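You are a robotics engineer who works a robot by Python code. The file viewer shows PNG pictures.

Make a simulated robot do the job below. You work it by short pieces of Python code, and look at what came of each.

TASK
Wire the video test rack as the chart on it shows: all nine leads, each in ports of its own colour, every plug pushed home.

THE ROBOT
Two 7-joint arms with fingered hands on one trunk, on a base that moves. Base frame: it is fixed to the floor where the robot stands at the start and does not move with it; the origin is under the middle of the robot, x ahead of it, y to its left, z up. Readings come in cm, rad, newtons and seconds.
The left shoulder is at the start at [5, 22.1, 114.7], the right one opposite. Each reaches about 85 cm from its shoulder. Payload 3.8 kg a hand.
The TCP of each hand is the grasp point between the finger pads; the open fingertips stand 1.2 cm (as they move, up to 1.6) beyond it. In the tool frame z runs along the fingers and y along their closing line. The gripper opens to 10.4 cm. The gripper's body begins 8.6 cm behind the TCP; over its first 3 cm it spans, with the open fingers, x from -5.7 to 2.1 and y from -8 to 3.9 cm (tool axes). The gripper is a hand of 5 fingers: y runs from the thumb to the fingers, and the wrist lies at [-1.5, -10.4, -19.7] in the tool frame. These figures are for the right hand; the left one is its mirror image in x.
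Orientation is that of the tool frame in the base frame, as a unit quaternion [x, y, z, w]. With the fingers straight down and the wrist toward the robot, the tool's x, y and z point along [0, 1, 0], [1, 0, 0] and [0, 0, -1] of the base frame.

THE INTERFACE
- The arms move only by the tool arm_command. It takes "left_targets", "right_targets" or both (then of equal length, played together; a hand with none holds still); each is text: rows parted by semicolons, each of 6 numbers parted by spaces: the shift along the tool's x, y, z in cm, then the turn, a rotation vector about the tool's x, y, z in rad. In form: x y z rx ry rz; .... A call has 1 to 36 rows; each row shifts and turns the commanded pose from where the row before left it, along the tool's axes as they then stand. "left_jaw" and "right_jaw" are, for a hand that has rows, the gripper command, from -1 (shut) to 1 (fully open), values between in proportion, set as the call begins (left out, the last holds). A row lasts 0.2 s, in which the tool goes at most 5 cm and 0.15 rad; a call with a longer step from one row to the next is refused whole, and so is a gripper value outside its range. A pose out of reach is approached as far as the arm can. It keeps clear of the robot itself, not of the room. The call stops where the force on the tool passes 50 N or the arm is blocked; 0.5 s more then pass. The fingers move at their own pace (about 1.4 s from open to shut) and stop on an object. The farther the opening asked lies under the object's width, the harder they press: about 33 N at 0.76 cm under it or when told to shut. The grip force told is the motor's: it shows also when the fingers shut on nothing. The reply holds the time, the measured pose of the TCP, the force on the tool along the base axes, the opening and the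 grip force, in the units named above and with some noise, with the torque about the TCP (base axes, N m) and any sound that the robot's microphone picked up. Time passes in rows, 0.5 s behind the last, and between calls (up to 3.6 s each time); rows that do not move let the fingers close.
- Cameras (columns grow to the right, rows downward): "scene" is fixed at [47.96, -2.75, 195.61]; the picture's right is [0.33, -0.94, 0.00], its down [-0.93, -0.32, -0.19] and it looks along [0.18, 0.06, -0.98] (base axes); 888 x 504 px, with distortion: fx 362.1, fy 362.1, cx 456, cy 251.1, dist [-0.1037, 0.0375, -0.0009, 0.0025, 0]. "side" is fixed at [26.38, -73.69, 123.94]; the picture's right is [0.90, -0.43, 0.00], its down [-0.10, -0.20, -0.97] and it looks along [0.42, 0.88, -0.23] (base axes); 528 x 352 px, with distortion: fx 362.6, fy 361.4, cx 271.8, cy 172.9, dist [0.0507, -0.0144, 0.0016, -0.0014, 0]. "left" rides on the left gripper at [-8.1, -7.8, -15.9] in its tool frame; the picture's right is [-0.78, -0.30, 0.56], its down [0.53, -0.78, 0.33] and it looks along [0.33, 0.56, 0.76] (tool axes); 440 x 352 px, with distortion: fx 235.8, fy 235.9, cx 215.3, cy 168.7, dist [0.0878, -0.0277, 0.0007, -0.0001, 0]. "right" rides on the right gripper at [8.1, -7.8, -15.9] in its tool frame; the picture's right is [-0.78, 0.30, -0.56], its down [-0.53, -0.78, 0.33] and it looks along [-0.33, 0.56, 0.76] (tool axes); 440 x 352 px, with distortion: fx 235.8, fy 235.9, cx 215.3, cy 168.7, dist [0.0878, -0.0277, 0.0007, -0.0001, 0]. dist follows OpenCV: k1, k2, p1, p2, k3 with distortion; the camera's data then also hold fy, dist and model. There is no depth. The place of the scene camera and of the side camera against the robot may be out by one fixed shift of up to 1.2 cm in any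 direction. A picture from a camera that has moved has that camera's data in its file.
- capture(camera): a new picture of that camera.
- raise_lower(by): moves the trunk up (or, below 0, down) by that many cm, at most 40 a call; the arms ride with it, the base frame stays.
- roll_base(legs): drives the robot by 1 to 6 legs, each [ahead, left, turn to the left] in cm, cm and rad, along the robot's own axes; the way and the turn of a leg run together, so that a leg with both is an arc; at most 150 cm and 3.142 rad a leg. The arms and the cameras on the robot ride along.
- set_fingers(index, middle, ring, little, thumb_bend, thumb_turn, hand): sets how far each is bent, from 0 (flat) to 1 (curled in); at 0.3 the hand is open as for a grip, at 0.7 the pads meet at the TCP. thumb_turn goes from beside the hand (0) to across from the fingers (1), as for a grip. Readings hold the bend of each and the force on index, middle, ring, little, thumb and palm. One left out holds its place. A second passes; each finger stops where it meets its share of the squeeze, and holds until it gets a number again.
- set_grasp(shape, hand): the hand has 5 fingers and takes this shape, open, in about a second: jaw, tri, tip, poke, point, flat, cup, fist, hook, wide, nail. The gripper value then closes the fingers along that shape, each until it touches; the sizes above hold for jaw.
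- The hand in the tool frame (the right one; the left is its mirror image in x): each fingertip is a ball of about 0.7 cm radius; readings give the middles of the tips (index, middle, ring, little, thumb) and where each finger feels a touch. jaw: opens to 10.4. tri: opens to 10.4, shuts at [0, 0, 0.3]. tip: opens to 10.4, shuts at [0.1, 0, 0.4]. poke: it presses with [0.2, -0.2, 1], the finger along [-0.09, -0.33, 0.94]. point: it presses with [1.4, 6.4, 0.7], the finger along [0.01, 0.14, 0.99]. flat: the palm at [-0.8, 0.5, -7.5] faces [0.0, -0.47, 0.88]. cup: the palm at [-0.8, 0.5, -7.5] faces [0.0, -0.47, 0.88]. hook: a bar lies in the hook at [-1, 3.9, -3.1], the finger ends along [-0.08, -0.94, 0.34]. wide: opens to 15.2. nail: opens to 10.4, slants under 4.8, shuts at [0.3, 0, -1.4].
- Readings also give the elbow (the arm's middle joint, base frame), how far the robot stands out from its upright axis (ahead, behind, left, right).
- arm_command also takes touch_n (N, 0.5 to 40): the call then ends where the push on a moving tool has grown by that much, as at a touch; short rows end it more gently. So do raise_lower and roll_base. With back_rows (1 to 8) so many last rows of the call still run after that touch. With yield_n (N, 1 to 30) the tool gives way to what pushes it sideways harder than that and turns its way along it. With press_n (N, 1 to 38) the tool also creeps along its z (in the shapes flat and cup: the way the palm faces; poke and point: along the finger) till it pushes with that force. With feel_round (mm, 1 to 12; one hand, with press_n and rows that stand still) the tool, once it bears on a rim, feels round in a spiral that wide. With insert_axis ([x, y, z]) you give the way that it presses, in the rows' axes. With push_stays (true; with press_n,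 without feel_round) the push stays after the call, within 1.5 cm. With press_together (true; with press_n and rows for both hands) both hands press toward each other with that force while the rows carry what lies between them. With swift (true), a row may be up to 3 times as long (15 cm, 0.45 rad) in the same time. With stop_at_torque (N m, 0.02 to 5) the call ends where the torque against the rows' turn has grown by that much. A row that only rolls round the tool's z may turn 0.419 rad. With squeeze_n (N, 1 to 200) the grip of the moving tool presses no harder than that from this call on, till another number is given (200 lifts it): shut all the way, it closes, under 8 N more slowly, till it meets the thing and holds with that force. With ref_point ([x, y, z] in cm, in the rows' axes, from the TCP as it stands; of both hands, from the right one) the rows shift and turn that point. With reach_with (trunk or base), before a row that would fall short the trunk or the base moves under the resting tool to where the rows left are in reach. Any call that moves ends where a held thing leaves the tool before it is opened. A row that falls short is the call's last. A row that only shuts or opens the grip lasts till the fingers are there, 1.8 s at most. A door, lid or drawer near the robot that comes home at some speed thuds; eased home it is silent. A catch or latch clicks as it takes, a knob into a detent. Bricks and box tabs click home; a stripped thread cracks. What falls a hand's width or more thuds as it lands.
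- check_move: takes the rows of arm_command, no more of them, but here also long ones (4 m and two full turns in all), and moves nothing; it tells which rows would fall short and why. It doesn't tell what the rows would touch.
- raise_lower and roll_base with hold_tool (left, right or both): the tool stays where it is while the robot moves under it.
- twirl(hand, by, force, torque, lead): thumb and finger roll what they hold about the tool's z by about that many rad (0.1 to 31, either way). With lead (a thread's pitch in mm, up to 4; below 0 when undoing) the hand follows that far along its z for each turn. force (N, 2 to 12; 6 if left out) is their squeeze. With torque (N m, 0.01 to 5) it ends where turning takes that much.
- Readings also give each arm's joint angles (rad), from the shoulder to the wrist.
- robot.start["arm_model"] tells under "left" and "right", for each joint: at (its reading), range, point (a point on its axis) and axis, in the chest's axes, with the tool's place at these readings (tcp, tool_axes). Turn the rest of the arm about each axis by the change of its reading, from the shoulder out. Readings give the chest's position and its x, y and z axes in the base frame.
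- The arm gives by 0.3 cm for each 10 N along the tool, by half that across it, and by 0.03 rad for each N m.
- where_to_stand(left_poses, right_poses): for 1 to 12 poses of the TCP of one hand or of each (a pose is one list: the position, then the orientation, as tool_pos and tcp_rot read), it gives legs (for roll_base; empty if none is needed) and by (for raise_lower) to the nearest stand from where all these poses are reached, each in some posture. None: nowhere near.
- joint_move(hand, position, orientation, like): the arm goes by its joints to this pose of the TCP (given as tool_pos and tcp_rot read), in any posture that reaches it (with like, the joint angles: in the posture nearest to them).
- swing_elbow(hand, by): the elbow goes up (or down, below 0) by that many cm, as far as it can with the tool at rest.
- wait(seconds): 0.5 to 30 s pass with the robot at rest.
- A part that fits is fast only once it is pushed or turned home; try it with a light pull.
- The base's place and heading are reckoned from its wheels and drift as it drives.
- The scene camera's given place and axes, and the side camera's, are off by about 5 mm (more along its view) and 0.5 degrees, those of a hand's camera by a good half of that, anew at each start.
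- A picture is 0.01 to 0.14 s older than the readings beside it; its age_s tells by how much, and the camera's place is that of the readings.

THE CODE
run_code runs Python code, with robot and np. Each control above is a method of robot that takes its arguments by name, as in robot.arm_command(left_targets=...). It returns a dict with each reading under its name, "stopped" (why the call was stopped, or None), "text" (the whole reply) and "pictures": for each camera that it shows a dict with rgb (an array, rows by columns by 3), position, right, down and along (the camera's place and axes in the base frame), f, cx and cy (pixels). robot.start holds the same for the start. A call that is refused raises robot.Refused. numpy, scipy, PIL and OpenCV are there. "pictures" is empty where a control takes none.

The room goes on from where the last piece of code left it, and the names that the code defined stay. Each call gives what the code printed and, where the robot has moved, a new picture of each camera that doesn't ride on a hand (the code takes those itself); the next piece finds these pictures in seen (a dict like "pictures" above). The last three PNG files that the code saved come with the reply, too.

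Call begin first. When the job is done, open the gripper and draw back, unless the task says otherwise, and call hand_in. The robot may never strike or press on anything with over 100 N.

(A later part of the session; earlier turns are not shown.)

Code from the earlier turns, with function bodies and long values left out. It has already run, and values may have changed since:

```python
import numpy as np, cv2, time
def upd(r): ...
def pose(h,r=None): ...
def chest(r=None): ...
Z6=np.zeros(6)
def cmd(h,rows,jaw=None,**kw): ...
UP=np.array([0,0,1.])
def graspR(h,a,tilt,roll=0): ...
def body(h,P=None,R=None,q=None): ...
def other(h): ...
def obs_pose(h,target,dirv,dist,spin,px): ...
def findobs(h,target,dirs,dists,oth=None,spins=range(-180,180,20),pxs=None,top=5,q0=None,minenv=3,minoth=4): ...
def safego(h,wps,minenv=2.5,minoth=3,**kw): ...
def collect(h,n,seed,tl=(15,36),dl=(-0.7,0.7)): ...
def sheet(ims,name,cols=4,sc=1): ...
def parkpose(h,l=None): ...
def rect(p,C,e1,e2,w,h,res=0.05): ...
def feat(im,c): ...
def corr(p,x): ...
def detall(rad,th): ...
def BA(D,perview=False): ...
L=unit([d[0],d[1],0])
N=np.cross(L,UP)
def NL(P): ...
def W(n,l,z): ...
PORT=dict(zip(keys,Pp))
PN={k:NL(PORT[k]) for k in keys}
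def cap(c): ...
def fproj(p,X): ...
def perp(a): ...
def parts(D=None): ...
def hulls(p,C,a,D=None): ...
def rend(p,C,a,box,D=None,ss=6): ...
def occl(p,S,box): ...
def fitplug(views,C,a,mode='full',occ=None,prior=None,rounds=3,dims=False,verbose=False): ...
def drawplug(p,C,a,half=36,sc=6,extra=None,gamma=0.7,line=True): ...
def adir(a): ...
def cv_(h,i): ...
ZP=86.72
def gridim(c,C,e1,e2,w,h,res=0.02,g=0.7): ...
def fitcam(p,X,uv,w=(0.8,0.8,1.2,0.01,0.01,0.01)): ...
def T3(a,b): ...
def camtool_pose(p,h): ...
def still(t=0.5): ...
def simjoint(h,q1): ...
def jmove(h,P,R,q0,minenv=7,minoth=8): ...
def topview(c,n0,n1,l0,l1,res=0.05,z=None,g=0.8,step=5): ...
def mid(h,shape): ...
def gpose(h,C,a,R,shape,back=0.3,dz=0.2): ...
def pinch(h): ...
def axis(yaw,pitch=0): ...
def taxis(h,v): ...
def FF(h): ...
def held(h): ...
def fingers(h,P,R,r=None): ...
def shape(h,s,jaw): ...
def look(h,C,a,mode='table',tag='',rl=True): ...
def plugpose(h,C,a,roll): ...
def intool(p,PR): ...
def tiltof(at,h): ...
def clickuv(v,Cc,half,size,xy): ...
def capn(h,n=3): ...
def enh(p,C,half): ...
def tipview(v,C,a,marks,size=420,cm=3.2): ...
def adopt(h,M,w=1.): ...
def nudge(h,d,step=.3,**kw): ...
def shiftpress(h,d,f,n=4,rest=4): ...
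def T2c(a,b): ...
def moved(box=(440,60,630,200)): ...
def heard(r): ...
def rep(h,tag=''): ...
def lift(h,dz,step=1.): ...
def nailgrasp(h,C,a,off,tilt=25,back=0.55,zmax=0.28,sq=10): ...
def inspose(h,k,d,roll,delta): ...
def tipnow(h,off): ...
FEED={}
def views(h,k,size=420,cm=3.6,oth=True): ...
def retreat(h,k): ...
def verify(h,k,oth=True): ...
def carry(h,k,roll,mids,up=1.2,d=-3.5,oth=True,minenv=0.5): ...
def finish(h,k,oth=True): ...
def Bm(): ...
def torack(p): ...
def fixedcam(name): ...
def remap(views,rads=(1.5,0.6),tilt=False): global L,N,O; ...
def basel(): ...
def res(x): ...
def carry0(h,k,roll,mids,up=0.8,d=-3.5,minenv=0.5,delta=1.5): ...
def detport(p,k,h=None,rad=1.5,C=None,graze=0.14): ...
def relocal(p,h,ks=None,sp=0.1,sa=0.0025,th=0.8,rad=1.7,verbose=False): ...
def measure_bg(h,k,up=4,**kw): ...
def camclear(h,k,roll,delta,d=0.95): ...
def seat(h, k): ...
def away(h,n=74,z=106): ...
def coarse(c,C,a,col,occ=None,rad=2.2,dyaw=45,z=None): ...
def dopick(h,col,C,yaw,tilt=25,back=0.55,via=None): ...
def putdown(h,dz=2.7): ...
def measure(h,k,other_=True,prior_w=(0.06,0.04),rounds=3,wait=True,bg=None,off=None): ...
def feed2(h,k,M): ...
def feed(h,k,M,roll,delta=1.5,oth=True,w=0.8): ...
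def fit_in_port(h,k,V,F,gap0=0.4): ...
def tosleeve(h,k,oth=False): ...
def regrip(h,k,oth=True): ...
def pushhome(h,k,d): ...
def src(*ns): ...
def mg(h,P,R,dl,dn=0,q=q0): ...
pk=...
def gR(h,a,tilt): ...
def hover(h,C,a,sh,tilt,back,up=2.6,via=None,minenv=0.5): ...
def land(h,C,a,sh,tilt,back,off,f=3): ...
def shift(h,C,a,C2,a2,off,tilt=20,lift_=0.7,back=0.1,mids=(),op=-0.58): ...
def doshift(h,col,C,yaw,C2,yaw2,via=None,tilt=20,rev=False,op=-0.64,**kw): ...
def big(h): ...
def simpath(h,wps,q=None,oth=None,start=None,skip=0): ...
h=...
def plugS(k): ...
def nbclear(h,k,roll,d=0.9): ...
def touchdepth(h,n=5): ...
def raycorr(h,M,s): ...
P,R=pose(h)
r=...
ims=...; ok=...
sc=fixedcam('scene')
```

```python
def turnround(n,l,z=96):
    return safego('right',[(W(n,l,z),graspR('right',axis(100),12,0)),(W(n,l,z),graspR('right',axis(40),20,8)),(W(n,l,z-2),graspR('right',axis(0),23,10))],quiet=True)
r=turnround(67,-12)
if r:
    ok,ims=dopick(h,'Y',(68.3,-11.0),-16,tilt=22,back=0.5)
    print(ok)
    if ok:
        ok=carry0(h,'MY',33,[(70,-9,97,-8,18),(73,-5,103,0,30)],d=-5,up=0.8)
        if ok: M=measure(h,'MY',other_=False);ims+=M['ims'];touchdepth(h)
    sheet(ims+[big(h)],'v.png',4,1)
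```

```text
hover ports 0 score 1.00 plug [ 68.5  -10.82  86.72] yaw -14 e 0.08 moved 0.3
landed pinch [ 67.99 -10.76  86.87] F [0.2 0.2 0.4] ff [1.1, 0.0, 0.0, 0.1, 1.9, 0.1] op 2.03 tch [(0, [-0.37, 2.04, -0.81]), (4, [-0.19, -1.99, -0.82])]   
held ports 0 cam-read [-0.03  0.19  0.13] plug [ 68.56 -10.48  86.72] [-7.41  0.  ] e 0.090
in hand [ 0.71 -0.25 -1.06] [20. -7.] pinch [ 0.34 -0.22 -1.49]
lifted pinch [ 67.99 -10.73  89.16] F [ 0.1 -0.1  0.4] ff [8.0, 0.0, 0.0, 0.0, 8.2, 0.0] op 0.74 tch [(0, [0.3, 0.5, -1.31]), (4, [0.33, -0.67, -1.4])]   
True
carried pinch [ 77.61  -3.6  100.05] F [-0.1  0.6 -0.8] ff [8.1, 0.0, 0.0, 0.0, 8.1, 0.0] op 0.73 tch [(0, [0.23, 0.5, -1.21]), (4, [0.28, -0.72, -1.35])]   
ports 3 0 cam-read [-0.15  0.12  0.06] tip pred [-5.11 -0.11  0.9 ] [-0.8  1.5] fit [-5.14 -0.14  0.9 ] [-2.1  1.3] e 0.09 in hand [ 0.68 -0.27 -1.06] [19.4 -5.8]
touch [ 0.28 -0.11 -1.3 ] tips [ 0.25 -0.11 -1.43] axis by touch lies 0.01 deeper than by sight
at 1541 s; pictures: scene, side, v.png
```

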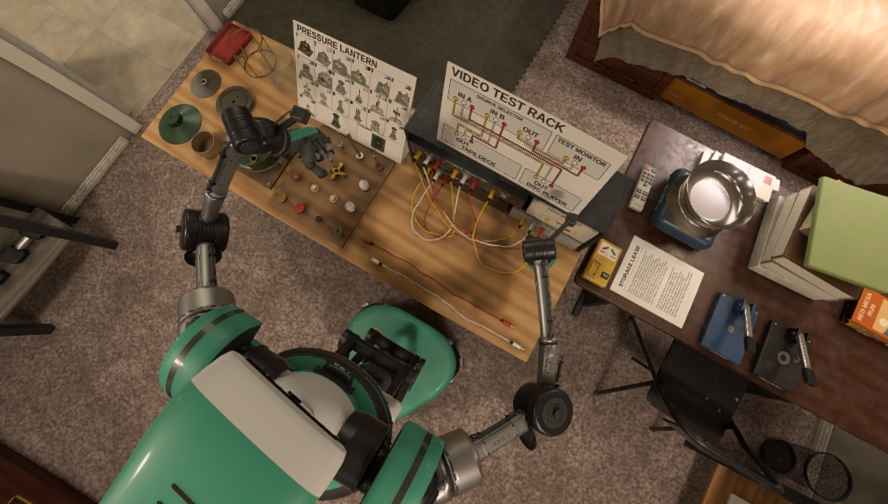

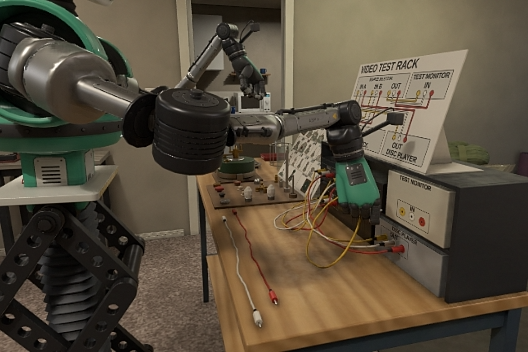

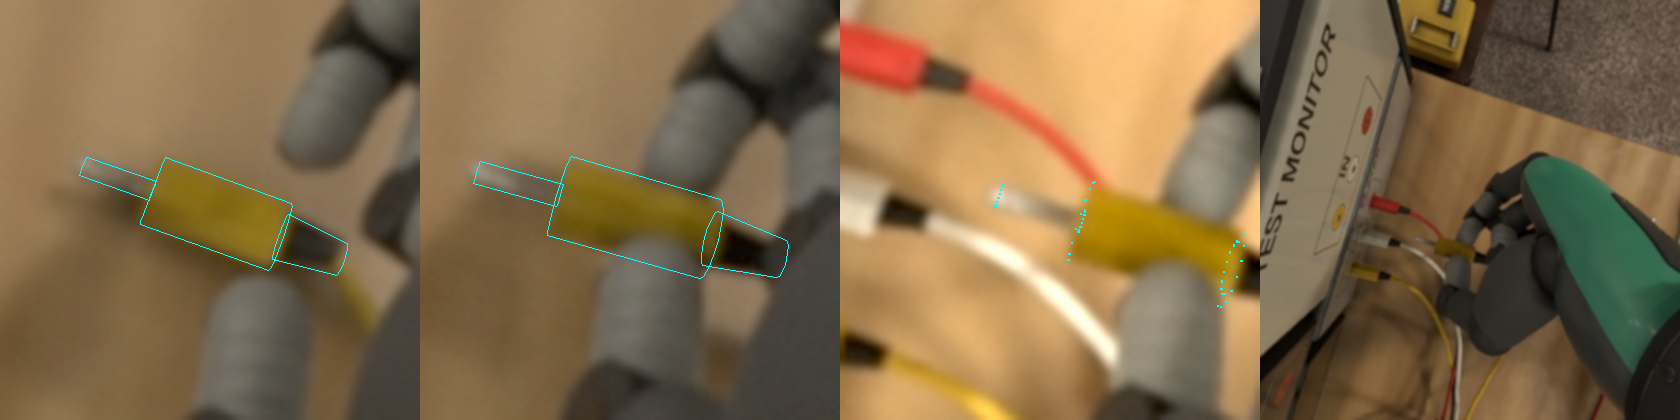

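```python
ok,ims=feed(h,'MY',M,33,w=0.6,oth=False)
print(ok)
if ok: ims+=finish(h,'MY',oth=False)
sheet(ims+[big(h)],'v.png',4,1)
```

```text
delta 1.5 0.89
ports 0 0 cam-read [-0.09  0.2   0.14] tip pred [-1.89  0.23  0.06] [-1.   0.9] fit [-1.93  0.25  0.07] [-1.   0.9] e 0.11 in hand [ 0.65 -0.28 -1.07] [19.7 -6.3]
fed [0.34 0.06 0.07] pinch [83.02 -3.51 99.16] F [-2.1 -0.2 -0.2] ff [8.1, 0.0, 0.0, 0.1, 8.5, 0.0] op 0.74 tch [(0, [0.41, 0.5, -1.3]), (4, [0.34, -0.74, -1.34])]  STOP stopped in row 18 (right hand): the force on the tool changed by as much as 
seat [ 0.97 -0.02  0.07] pinch [83.54 -3.59 99.13] F [-6.7  1.1  0.3] ff [7.7, 0.0, 0.0, 0.0, 9.4, 0.0] op 0.69 tch [(0, [0.16, 0.53, -1.4]), (4, [0.28, -0.77, -1.26])]   
True
MY gap 0.63 [0.5 1.6] side [ 0.18 -0.01] e 0.11
ports 0 to sleeve [ 0.03  0.41 -0.32] along u -0.49
shut pinch [82.   -3.24 98.97] F [-0.7  0.   0.1] ff [4.7, 0.0, 0.1, 0.1, 4.1, 0.1] op 0.2 tch [(0, [0.49, 0.13, -1.5]), (4, [0.42, -0.44, -1.56])]   
touch beyond the tips -0.07
press14 pinch [82.36 -3.32 98.98] F [-7.6 -0.5  0.2] ff [12.4, 0.0, 0.0, 0.0, 8.5, 0.0] op 0.19 tch [(0, [0.7, 0.3, -1.43]), (4, [0.35, -0.48, -1.63])]   
press19 pinch [82.85 -3.28 98.94] F [-11.8  -0.2  -0. ] ff [15.2, 0.0, 0.0, 0.0, 9.2, 0.1] op 0.18 tch [(0, [0.61, 0.4, -1.37]), (4, [0.29, -0.48, -1.68])]   HEARD snap
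SNAP
right at [ 79.17 -16.68 100.37] err [ 0.67 -0.15  0.18] ang 0.007 F [0.1, -0.4, 0.4] q [ 1.2   0.63 -1.1   1.18  0.99 -1.51  2.33]
MY gap -0.01 [0.5 1.6] side [ 0.11 -0.01] e 0.13
at 1569 s; pictures: scene, side, v.png
```

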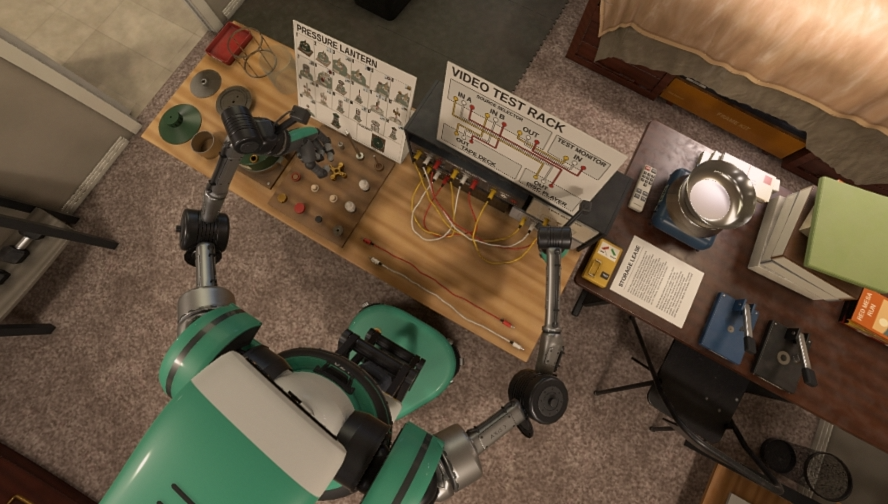

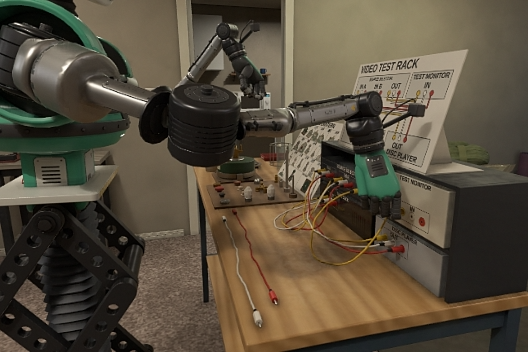

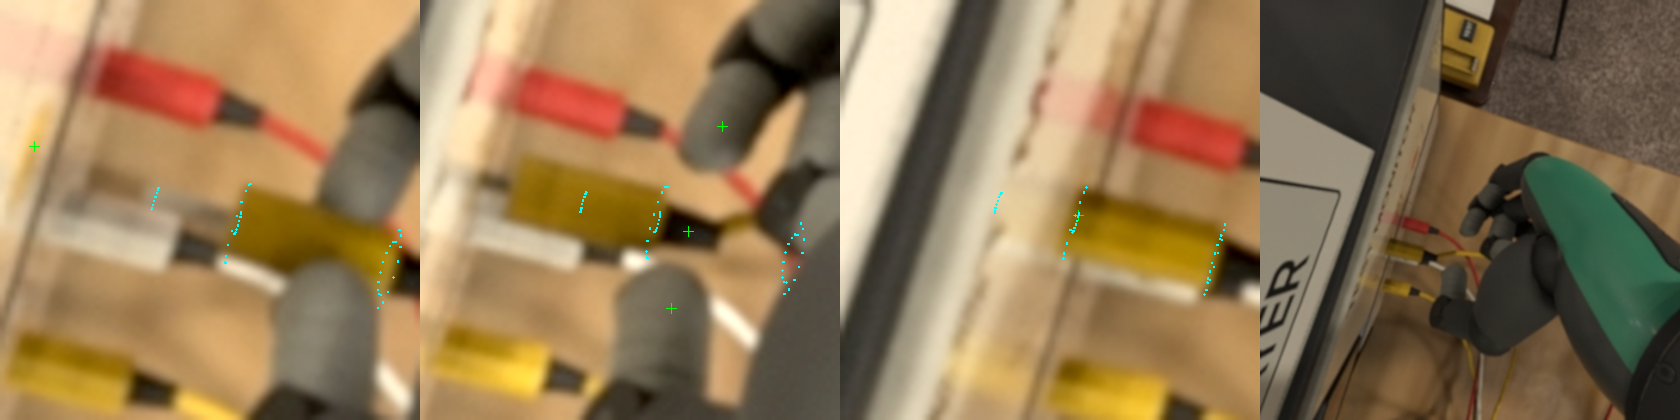

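```python
P,R=pose(h)
r=safego(h,[(P-N*3+UP*2.5-L*1,R),(W(68,-12,105),graspR(h,axis(45),20,12))],quiet=True,minenv=0.3)
ok,ims=doshift(h,'W',(51.1,-13.9),-90,(66.5,-11),-25,via=[(W(58,-13,100),graspR(h,axis(80),12,3)),(W(52,-13,95),graspR(h,axis(88),10,0))],tilt=8,rev=True,op=-0.64,lift_=4.5,mids=[(56,-13.5,-78,5.5),(62,-12.5,-50,5.5)])
print(ok)
sheet(ims+[big(h)],'v.png',3,1)
sc=fixedcam('scene')
topview(sc,45,92,-22,48,0.06).save('top.png')
```

```text
{'e': 0.0, 'm': 0.21, 'env': (1.8, 'table', 43), 'oth': 48.1, 'q': array([ 0.77,  0.92, -0.89,  1.17,  1.82, -1.18, -1.17])}
hover ports 0 score 0.99 plug [ 51.1  -14.08  86.72] yaw -91 e 0.06 moved 0.2
landed pinch [ 50.95 -14.03  86.79] F [-0.3 -0.3  1.6] ff [0.0, 0.0, 0.0, 0.1, 4.6, 0.0] op 1.92 tch [(4, [-0.68, -1.84, 1.11])]   
moved pinch [ 66.45 -10.97  86.93] F [-0.6  0.2  1.4] ff [5.4, 0.0, 0.0, 0.1, 5.5, 0.0] op 0.41 tch [(0, [0.12, 0.58, 0.52]), (4, [-0.01, -0.54, 0.47])]   
True
at 1595 s; pictures: scene, side, v.png, top.png
```

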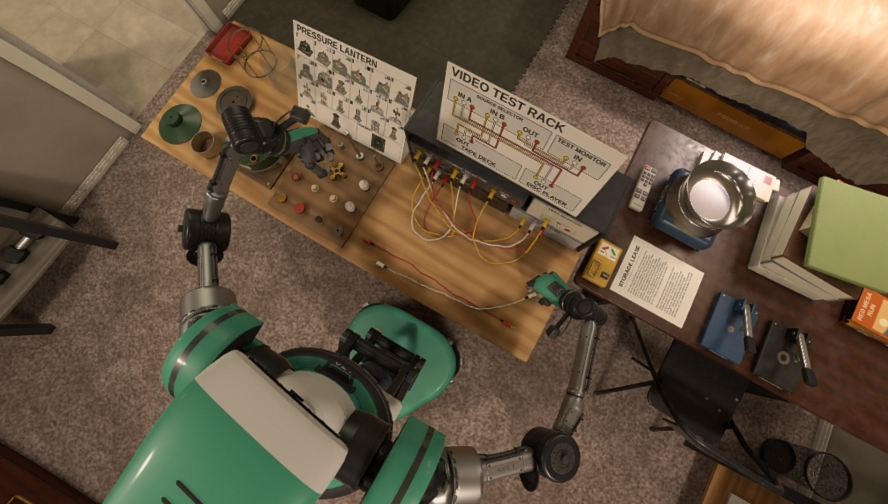

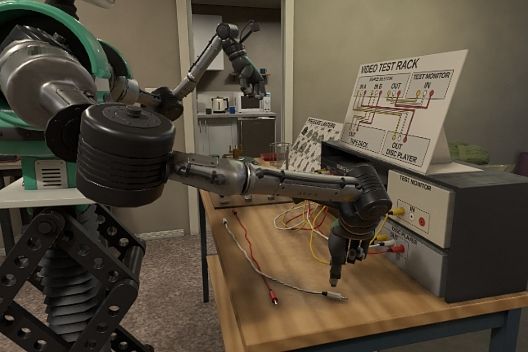

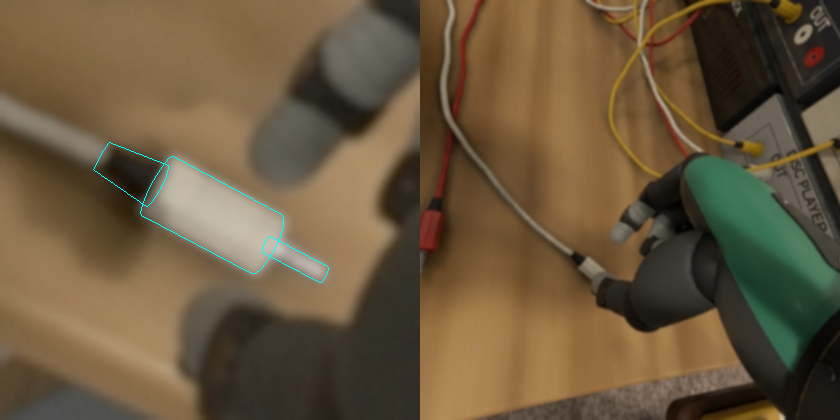

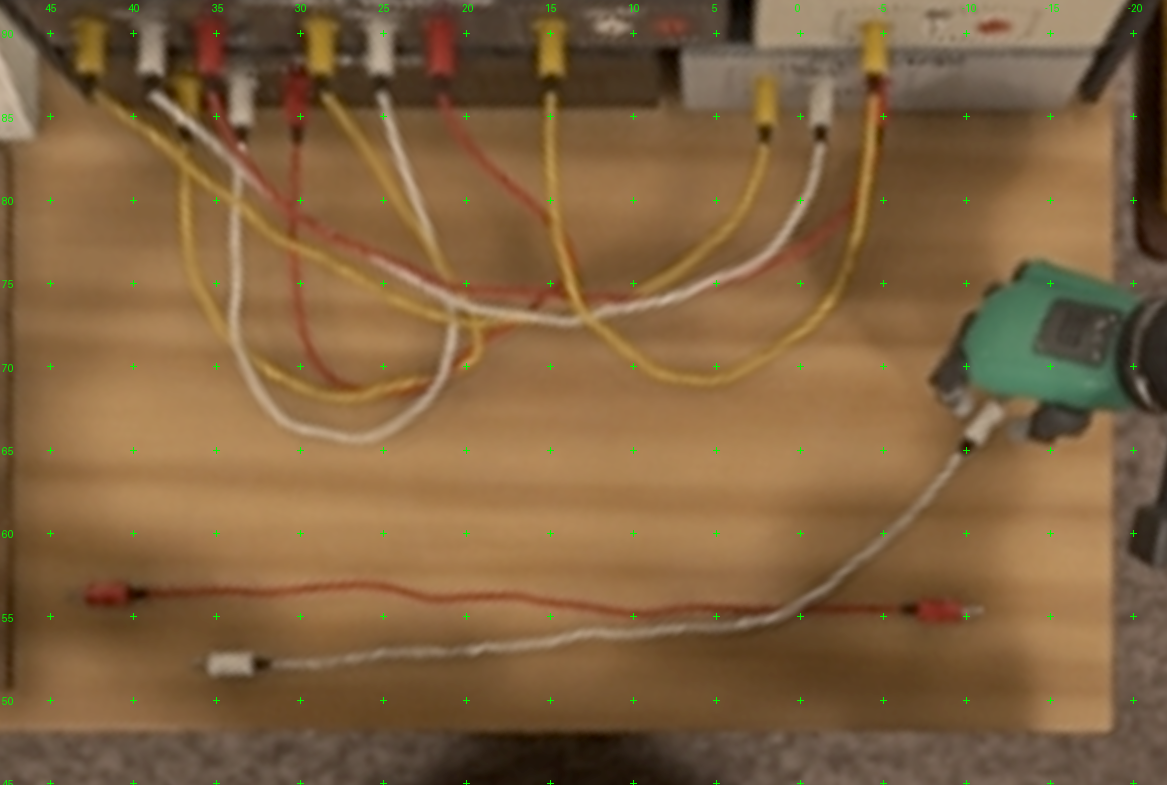

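```python
r=safego(h,[(W(63,-10,97),graspR(h,axis(110),12,0)),(W(57,15,99),graspR(h,axis(90),18,0))],quiet=True,minenv=1)
ok,ims=dopick(h,'W',(52.2,34.3),90,tilt=22,back=0.5,via=(W(53,33,96),graspR(h,axis(90),22,0)))
print(ok)
if ok:
    ok=carry0(h,'OW',33,[(54,32,97,85,8),(60,25,103,60,18),(69,15,104,22,30)],d=-5,up=0.8)
    if ok: M=measure(h,'OW',other_=False);ims+=M['ims'];touchdepth(h)
sheet(ims+[big(h)],'v.png',4,1)
sc=fixedcam('scene')
topview(sc,45,92,-22,48,0.06).save('top.png')
```

```text
hover ports 0 score 1.06 plug [52.24 33.84 86.72] yaw 90 e 0.03 moved 0.5
landed pinch [52.07 33.36 86.79] F [-0.1 -0.1  1.7] ff [0.8, 0.1, 0.0, 0.0, 2.8, 0.1] op 2.04 tch [(0, [-0.29, 2.02, -0.83]), (4, [-0.23, -2.13, -0.78])]   
held ports 0 cam-read [0.16 0.05 0.05] plug [51.86 34.02 86.72] [91.64  0.  ] e 0.065
in hand [ 0.83 -0.32 -1.02] [19.8 -2. ] pinch [ 0.41 -0.19 -1.46]
lifted pinch [52.03 33.52 89.32] F [ 0.1 -0.   0.1] ff [8.9, 0.0, 0.0, 0.0, 8.9, 0.0] op 0.64 tch [(0, [0.35, 0.52, -1.32]), (4, [0.34, -0.74, -1.41])]   
True
carried pinch [77.48 10.55 99.99] F [-0.3 -0.  -1.1] ff [8.6, 0.0, 0.0, 0.0, 8.5, 0.0] op 0.64 tch [(0, [0.33, 0.53, -1.38]), (4, [0.25, -0.72, -1.38])]   
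ports 2 0 cam-read [-0.08 -0.02  0.08] tip pred [-5.16 -0.02  0.85] [-0.9  1.4] fit [-5.18 -0.02  0.86] [-1.   1.3] e 0.06 in hand [ 0.81 -0.33 -1.03] [19.7 -1.9]
touch [ 0.31 -0.1  -1.34] tips [ 0.41 -0.19 -1.46] axis by touch lies -0.01 deeper than by sight
at 1633 s; pictures: scene, side, v.png, top.png
```

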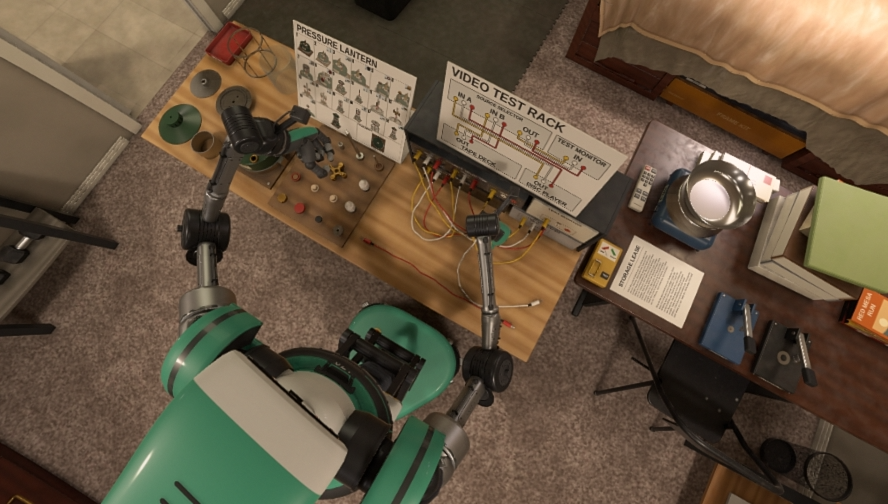

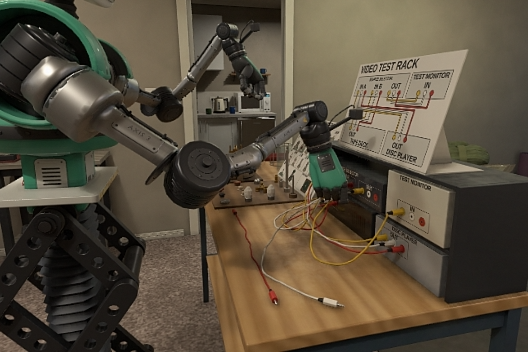

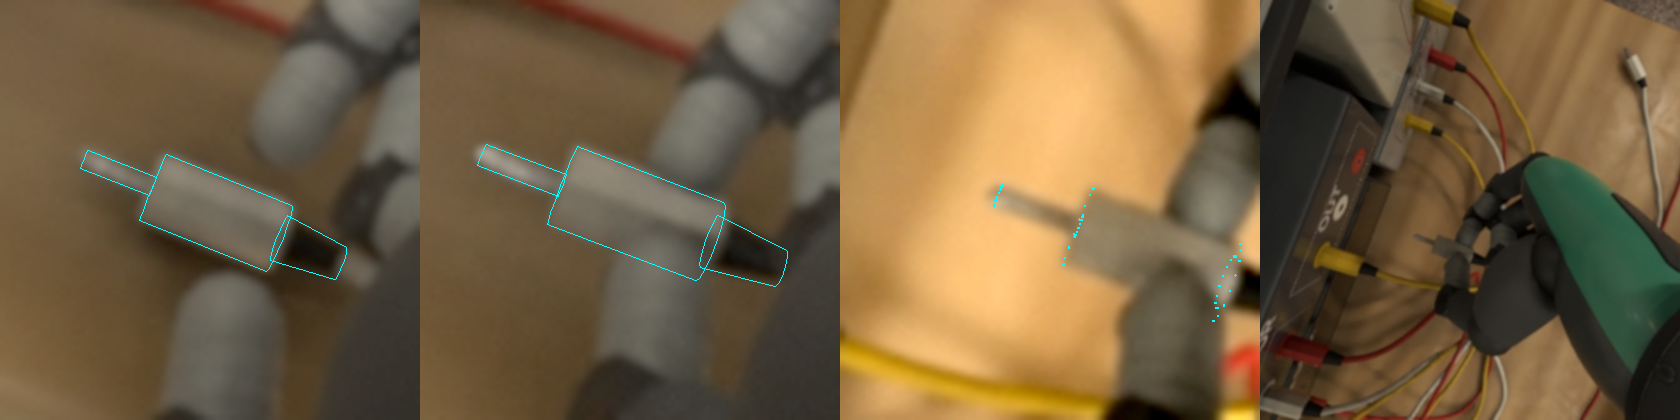

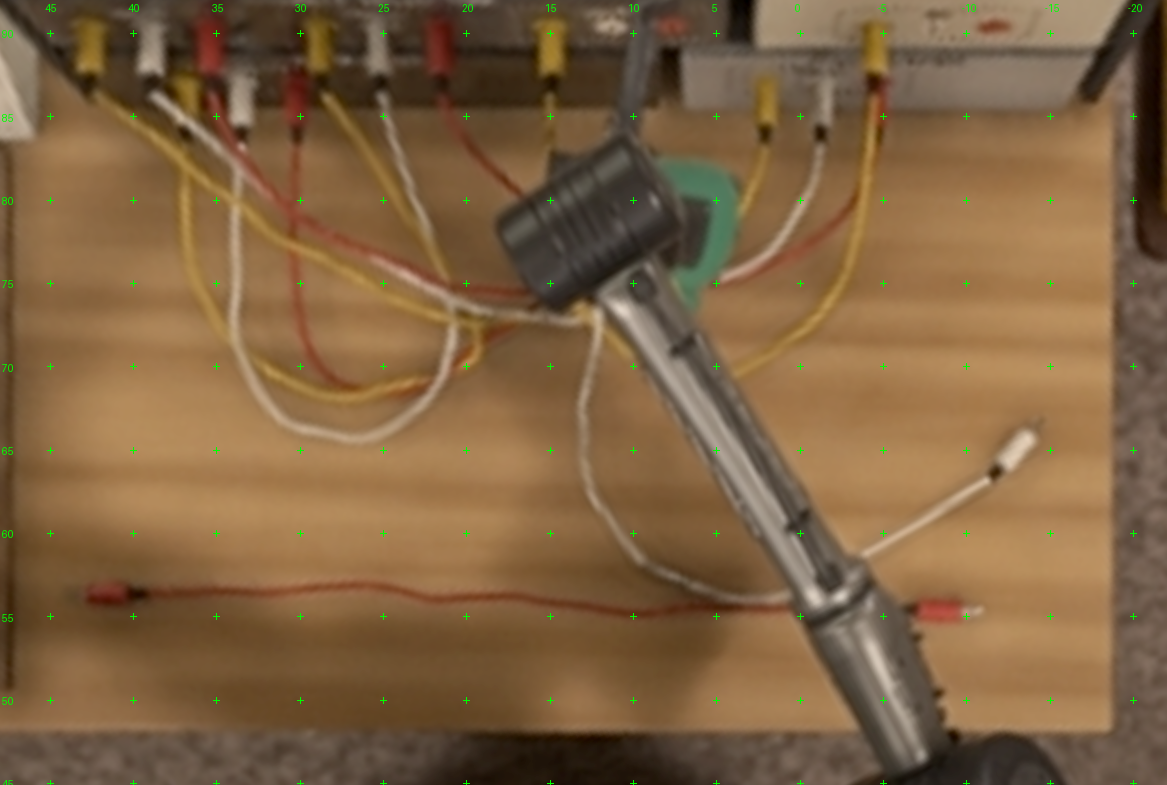

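```python
ok,ims=feed(h,'OW',M,33,w=0.6,oth=False)
print(ok)
if ok: ims+=finish(h,'OW',oth=False)
sheet(ims+[big(h)],'v.png',4,1)
sc=fixedcam('scene')
topview(sc,45,92,-22,48,0.06).save('top.png')
```

```text
delta 1.5 1.83
ports 2 0 cam-read [-0.21  0.04  0.11] tip pred [-1.83 -0.1   0.15] [-0.9  1.3] fit [-1.83 -0.09  0.15] [-0.4  1.3] e 0.06 in hand [ 0.82 -0.32 -1.03] [19.9 -2.3]
fed [ 0.17  0.24 -0.18] pinch [82.96 10.75 98.92] F [-1.4 -0.6  0.4] ff [9.1, 0.1, 0.0, 0.0, 8.7, 0.1] op 0.64 tch [(0, [0.27, 0.53, -1.33]), (4, [0.24, -0.64, -1.33])]  STOP stopped in row 19 (right hand): the force on the tool changed by as much as 
seat [ 0.63  0.08 -0.1 ] pinch [83.32 10.5  98.98] F [-7.5 -1.   0.6] ff [9.3, 0.0, 0.0, 0.0, 9.4, 0.1] op 0.64 tch [(0, [0.36, 0.55, -1.31]), (4, [0.2, -0.72, -1.39])]   
False
at 1650 s; pictures: scene, side, v.png, top.png
```

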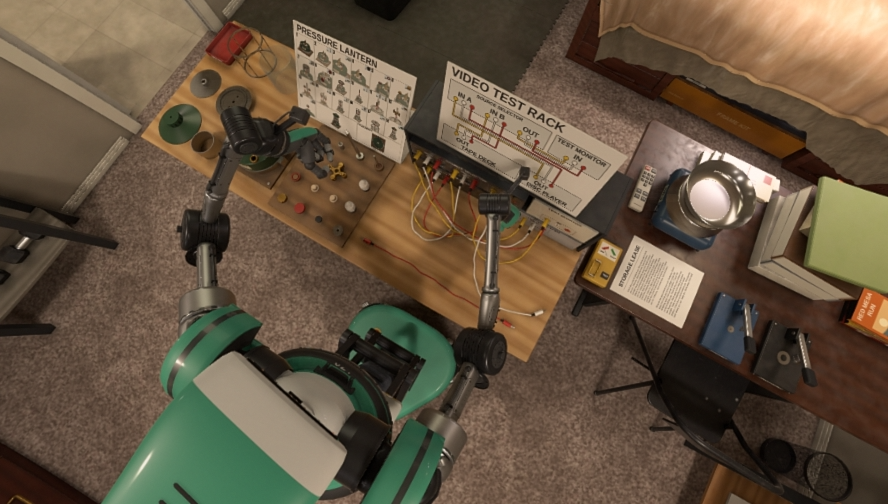

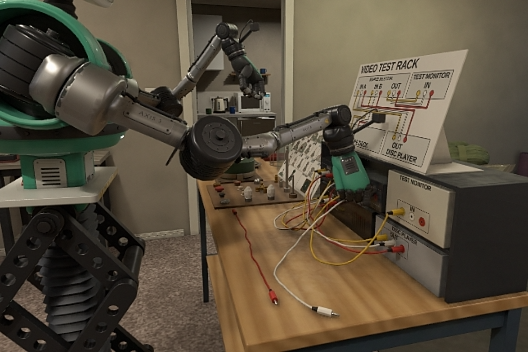

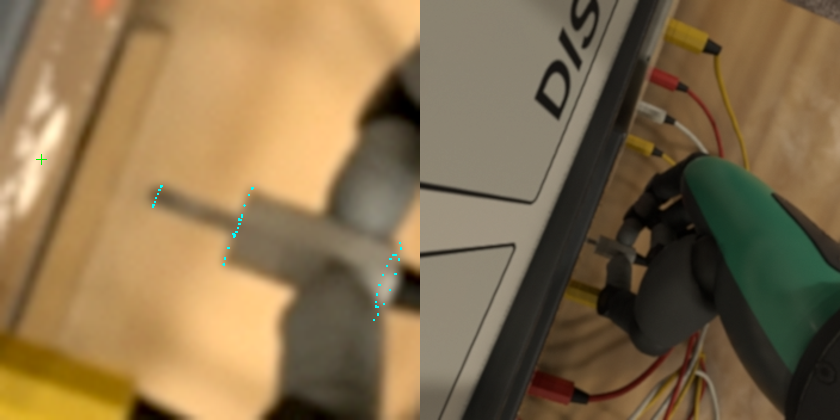

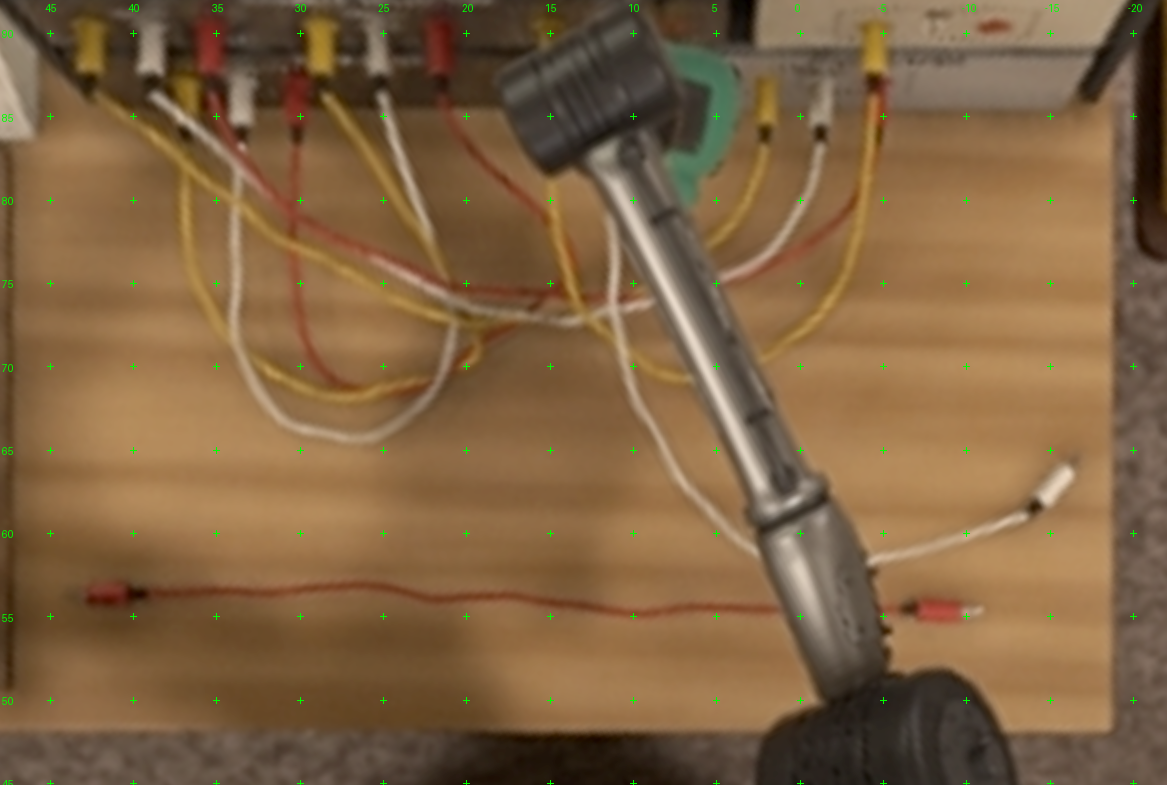

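```python
c=capn(h,3);c['position']=c['position']+FEED['off']*0.5
P,R=camtool_pose(c,h);F=fingers(h,P,R)
C1,a1,g=fit_in_port(h,'OW',[c],F,0.6);im1=tipview(c,C1,a1,[PORT['OW']],cm=3.6)
C2,a2,g2=fit_in_port(h,'OY',[c],F,0.0);im2=tipview(c,C2,a2,[PORT['OY']],cm=3.6)
sheet([im1,im2],'v.png',2,1.3)
```

```text
OW gap 0.77 [-1.4  1.3] side [ 0.16 -0.02] e 0.07
OY gap -0.04 [-0.5  1.3] side [0.19 0.03] e 0.09
at 1650 s; pictures: v.png
```

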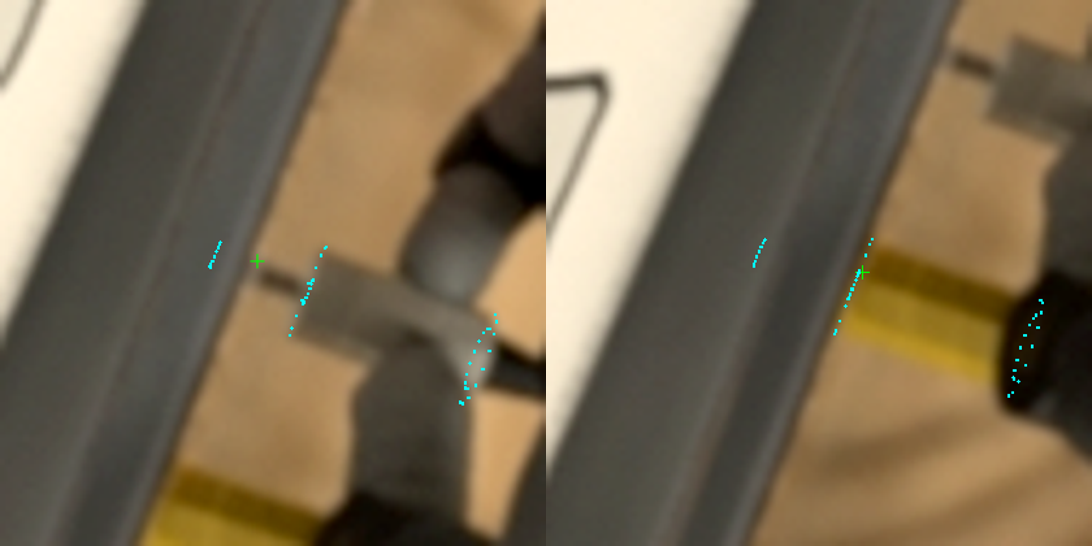

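```python
r=cmd(h,[Z6]*6,press_n=10,insert_axis=taxis(h,N));rep(h,'seat %s'%(tipnow(h,FEED['off'])-PN['OW']))
FEED['off']=FEED['off']*0.7
d,gap,ims=regrip(h,'OW',False)
if 0.1<gap<0.9 and np.abs(d).max()<0.7:
    sn=pushhome(h,'OW',d);print('SNAP' if sn else 'no snap')
    if sn: retreat(h,'OW');gap,i2=verify(h,'OW',False);ims+=i2
sheet(ims+[big(h)],'v.png',4,1)
```

```text
seat [ 0.69  0.03 -0.02] pinch [83.38 10.45 99.05] F [-8.4 -0.6  0.9] ff [9.4, 0.0, 0.0, 0.0, 9.3, 0.1] op 0.64 tch [(0, [0.31, 0.47, -1.33]), (4, [0.05, -0.75, -1.44])]   
OW gap 0.68 [-0.4  1.4] side [ 0.06 -0.03] e 0.07
ports 0 to sleeve [-0.04  0.32 -0.01] along u -0.18
shut pinch [82.02 10.9  99.09] F [-0.7 -0.3 -0. ] ff [3.9, 0.0, 0.0, 0.1, 3.0, 0.0] op 0.4 tch [(0, [0.6, 0.28, -1.35]), (4, [0.27, -0.49, -1.5])]   
touch beyond the tips 0.07
press14 pinch [82.37 10.79 98.94] F [-7.3 -1.1  0. ] ff [13.2, 0.1, 0.1, 0.0, 7.6, 0.0] op 0.39 tch [(0, [0.61, 0.34, -1.41]), (4, [0.29, -0.39, -1.47])]   
press19 pinch [82.85 10.75 98.81] F [-11.7  -1.5   0.2] ff [16.7, 0.1, 0.1, 0.0, 7.9, 0.0] op 0.33 tch [(0, [0.64, 0.43, -1.42]), (4, [0.28, -0.38, -1.68])]   HEARD snap
SNAP
right at [ 81.12  -2.91 100.32] err [ 0.53 -0.12  0.18] ang 0.011 F [0.8, 0.1, 1.3] q [ 0.99  0.22 -0.69  1.19  0.47 -1.7   2.31]
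OW gap -0.03 [-0.5  1.4] side [0.18 0.  ] e 0.07
at 1670 s; pictures: scene, side, v.png
```

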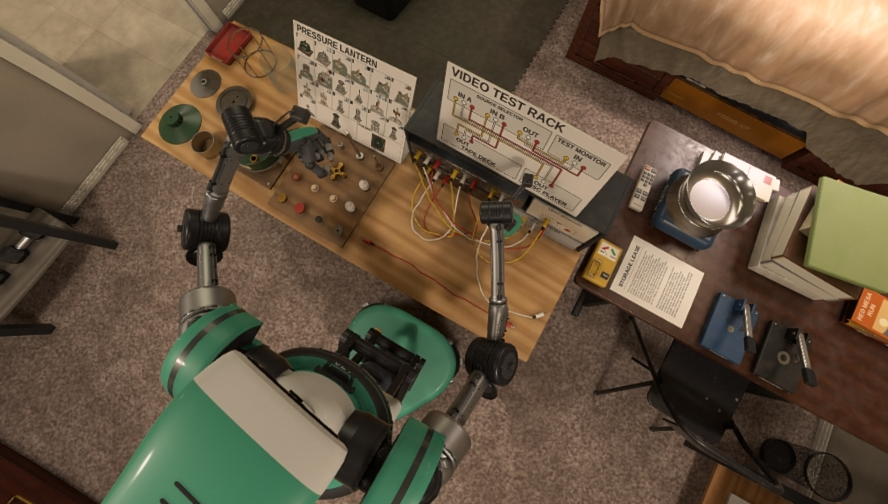

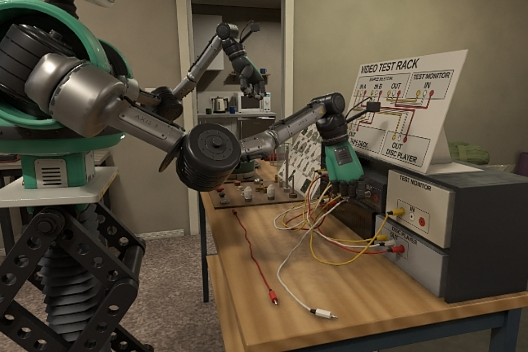

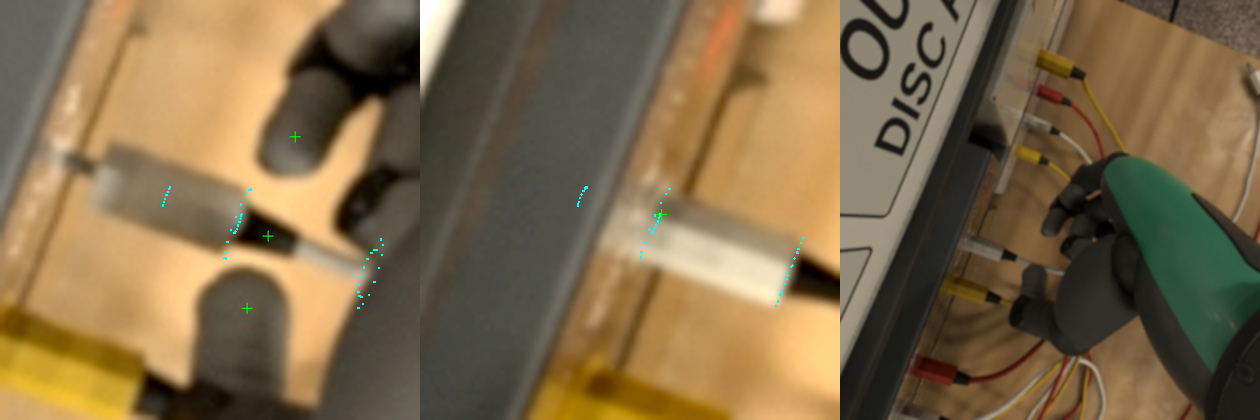

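```python
P,R=pose(h)
r=safego(h,[(P-N*3+UP*2.5,R),(W(68,0,106),graspR(h,axis(45),20,12))],quiet=True,minenv=0.3)
sc=fixedcam('scene');sc['h']='scene'
C0,a0,s_=coarse(sc,W(62.5,-15.6,ZP),axis(-50),'W',rad=2.0,dyaw=40);print(NL(C0),adir(a0),s_)
topview(sc,45,92,-22,48,0.06).save('top.png')
```

```text
[ 62.38 -15.9   86.72] [-45.   0.] 1.01369047164917
at 1672 s; pictures: scene, side, top.png
```

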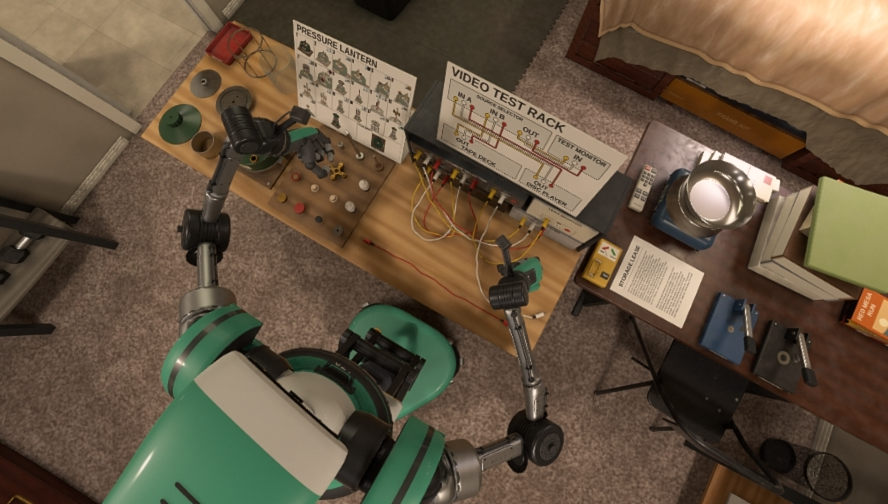

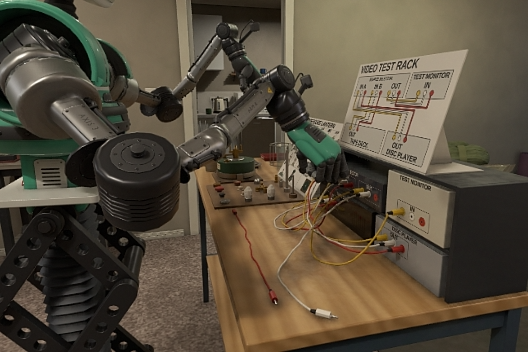

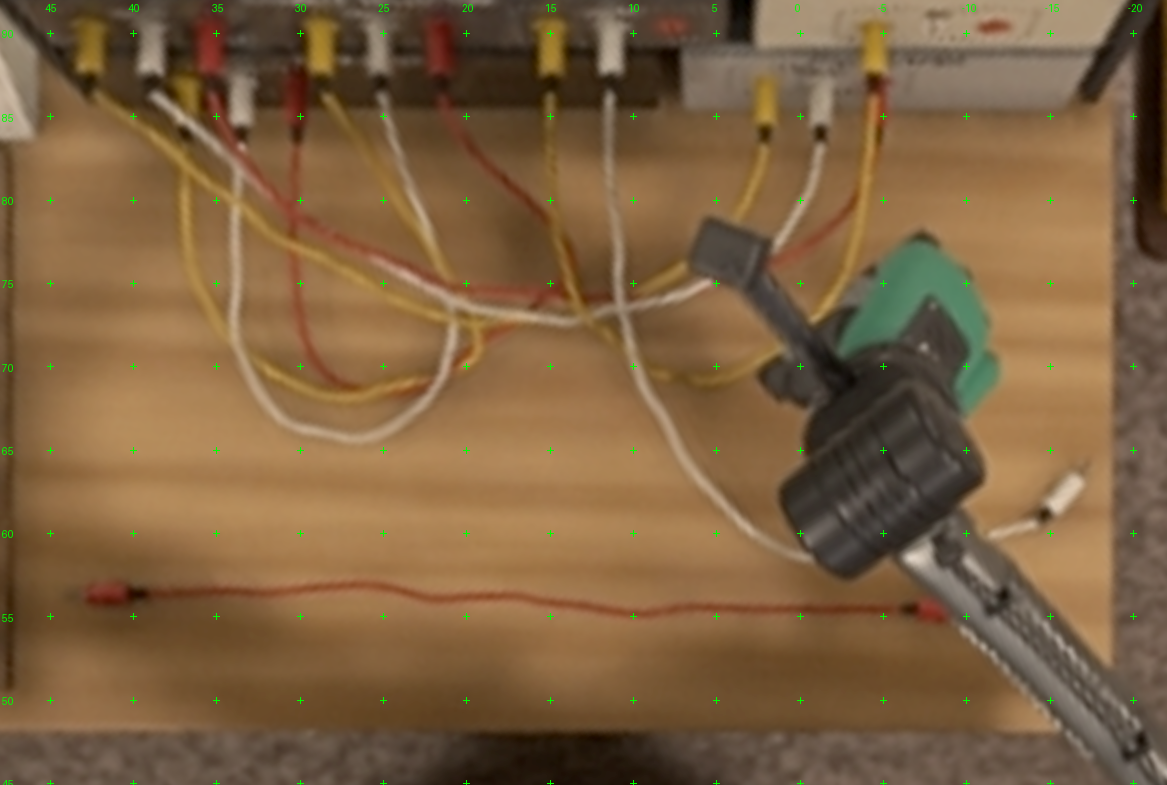

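```python
def locate(col,C,yaw,rad=2.0,dyaw=40):
    sc=fixedcam('scene');C0,a0,s_=coarse(sc,W(*C,ZP),axis(yaw),col,rad=rad,dyaw=dyaw);print('scene',NL(C0),adir(a0)[0],round(s_,2));return tuple(NL(C0)[:2]),adir(a0)[0],s_
ok,ims=doshift(h,'W',(62.4,-15.8),-45,(67.5,-12.5),-14,via=[(W(63,-12,101),graspR(h,axis(100),14,5)),(W(62,-15,95),graspR(h,axis(133),10,0))],tilt=8,rev=True,op=-0.65,lift_=0.8)
print(ok)
if ok and turnround(66,-13):
    ok,i2=dopick(h,'W',(67.4,-12.6),-22,tilt=22,back=0.5);ims+=i2
    print(ok)
    if ok:
        ok=carry0(h,'MW',33,[(69,-11,97,-8,18),(73,-8,103,0,30)],d=-5,up=0.8)
        if ok: M=measure(h,'MW',other_=False);ims+=M['ims'];touchdepth(h)
sheet(ims+[big(h)],'v.png',5,0.8)
```

```text
{'e': 0.0, 'm': 0.46, 'env': (1.8, 'table', 43), 'oth': 41.3, 'q': array([ 0.8 ,  0.76, -0.7 ,  0.93,  1.65, -1.45, -1.4 ])}
hover ports 1 score 1.03 plug [ 62.41 -15.82  86.72] yaw -40 e 0.06 moved 0.0
landed pinch [ 62.26 -15.83  86.92] F [-0.5 -0.2  1.6] ff [0.0, 0.0, 0.1, 0.0, 3.2, 0.0] op 1.72 tch [(4, [-0.6, -1.9, 1.2])]   
moved pinch [ 67.24 -12.68  86.93] F [-0.6 -0.8  0.1] ff [5.0, 0.0, 0.0, 0.0, 5.0, 0.0] op 0.47 tch [(0, [0.0, 0.63, 0.51]), (4, [-0.01, -0.58, 0.53])]   
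True
hover ports 0 score 0.60 plug [ 67.52 -12.89  86.72] yaw -11 e 0.07 moved 0.3
landed pinch [ 67.1  -12.6   86.87] F [ 0.1 -0.1  1. ] ff [1.7, 0.1, 0.1, 0.0, 2.4, 0.0] op 2.15 tch [(0, [-0.36, 2.16, -0.77]), (4, [-0.17, -2.05, -0.82])]   
held ports 0 cam-read [-0.03  0.15  0.2 ] plug [ 67.5  -12.44  86.72] [-4.4  0. ] e 0.058
in hand [ 0.54 -0.25 -1.1 ] [20.1 -6.3] pinch [ 0.36 -0.09 -1.46]
lifted pinch [ 67.24 -12.64  89.23] F [-0.1 -0.1  0.2] ff [7.9, 0.0, 0.0, 0.0, 8.1, 0.1] op 0.69 tch [(0, [0.3, 0.51, -1.35]), (4, [0.33, -0.67, -1.33])]   
True
carried pinch [ 77.81  -6.6  100.  ] F [-1.   0.9 -0.2] ff [8.0, 0.0, 0.0, 0.1, 7.9, 0.1] op 0.68 tch [(0, [0.15, 0.49, -1.33]), (4, [0.32, -0.69, -1.42])]   
ports 1 0 cam-read [-0.06 -0.07 -0.02] tip pred [-5.05  0.    0.78] [-0.8  1.2] fit [-5.03 -0.02  0.77] [-1.   1.2] e 0.07 in hand [ 0.56 -0.23 -1.1 ] [20.  -6.1]
touch [ 0.29 -0.09 -1.37] tips [ 0.33 -0.09 -1.44] axis by touch lies -0.10 deeper than by sight
at 1719 s; pictures: scene, side, v.png
```

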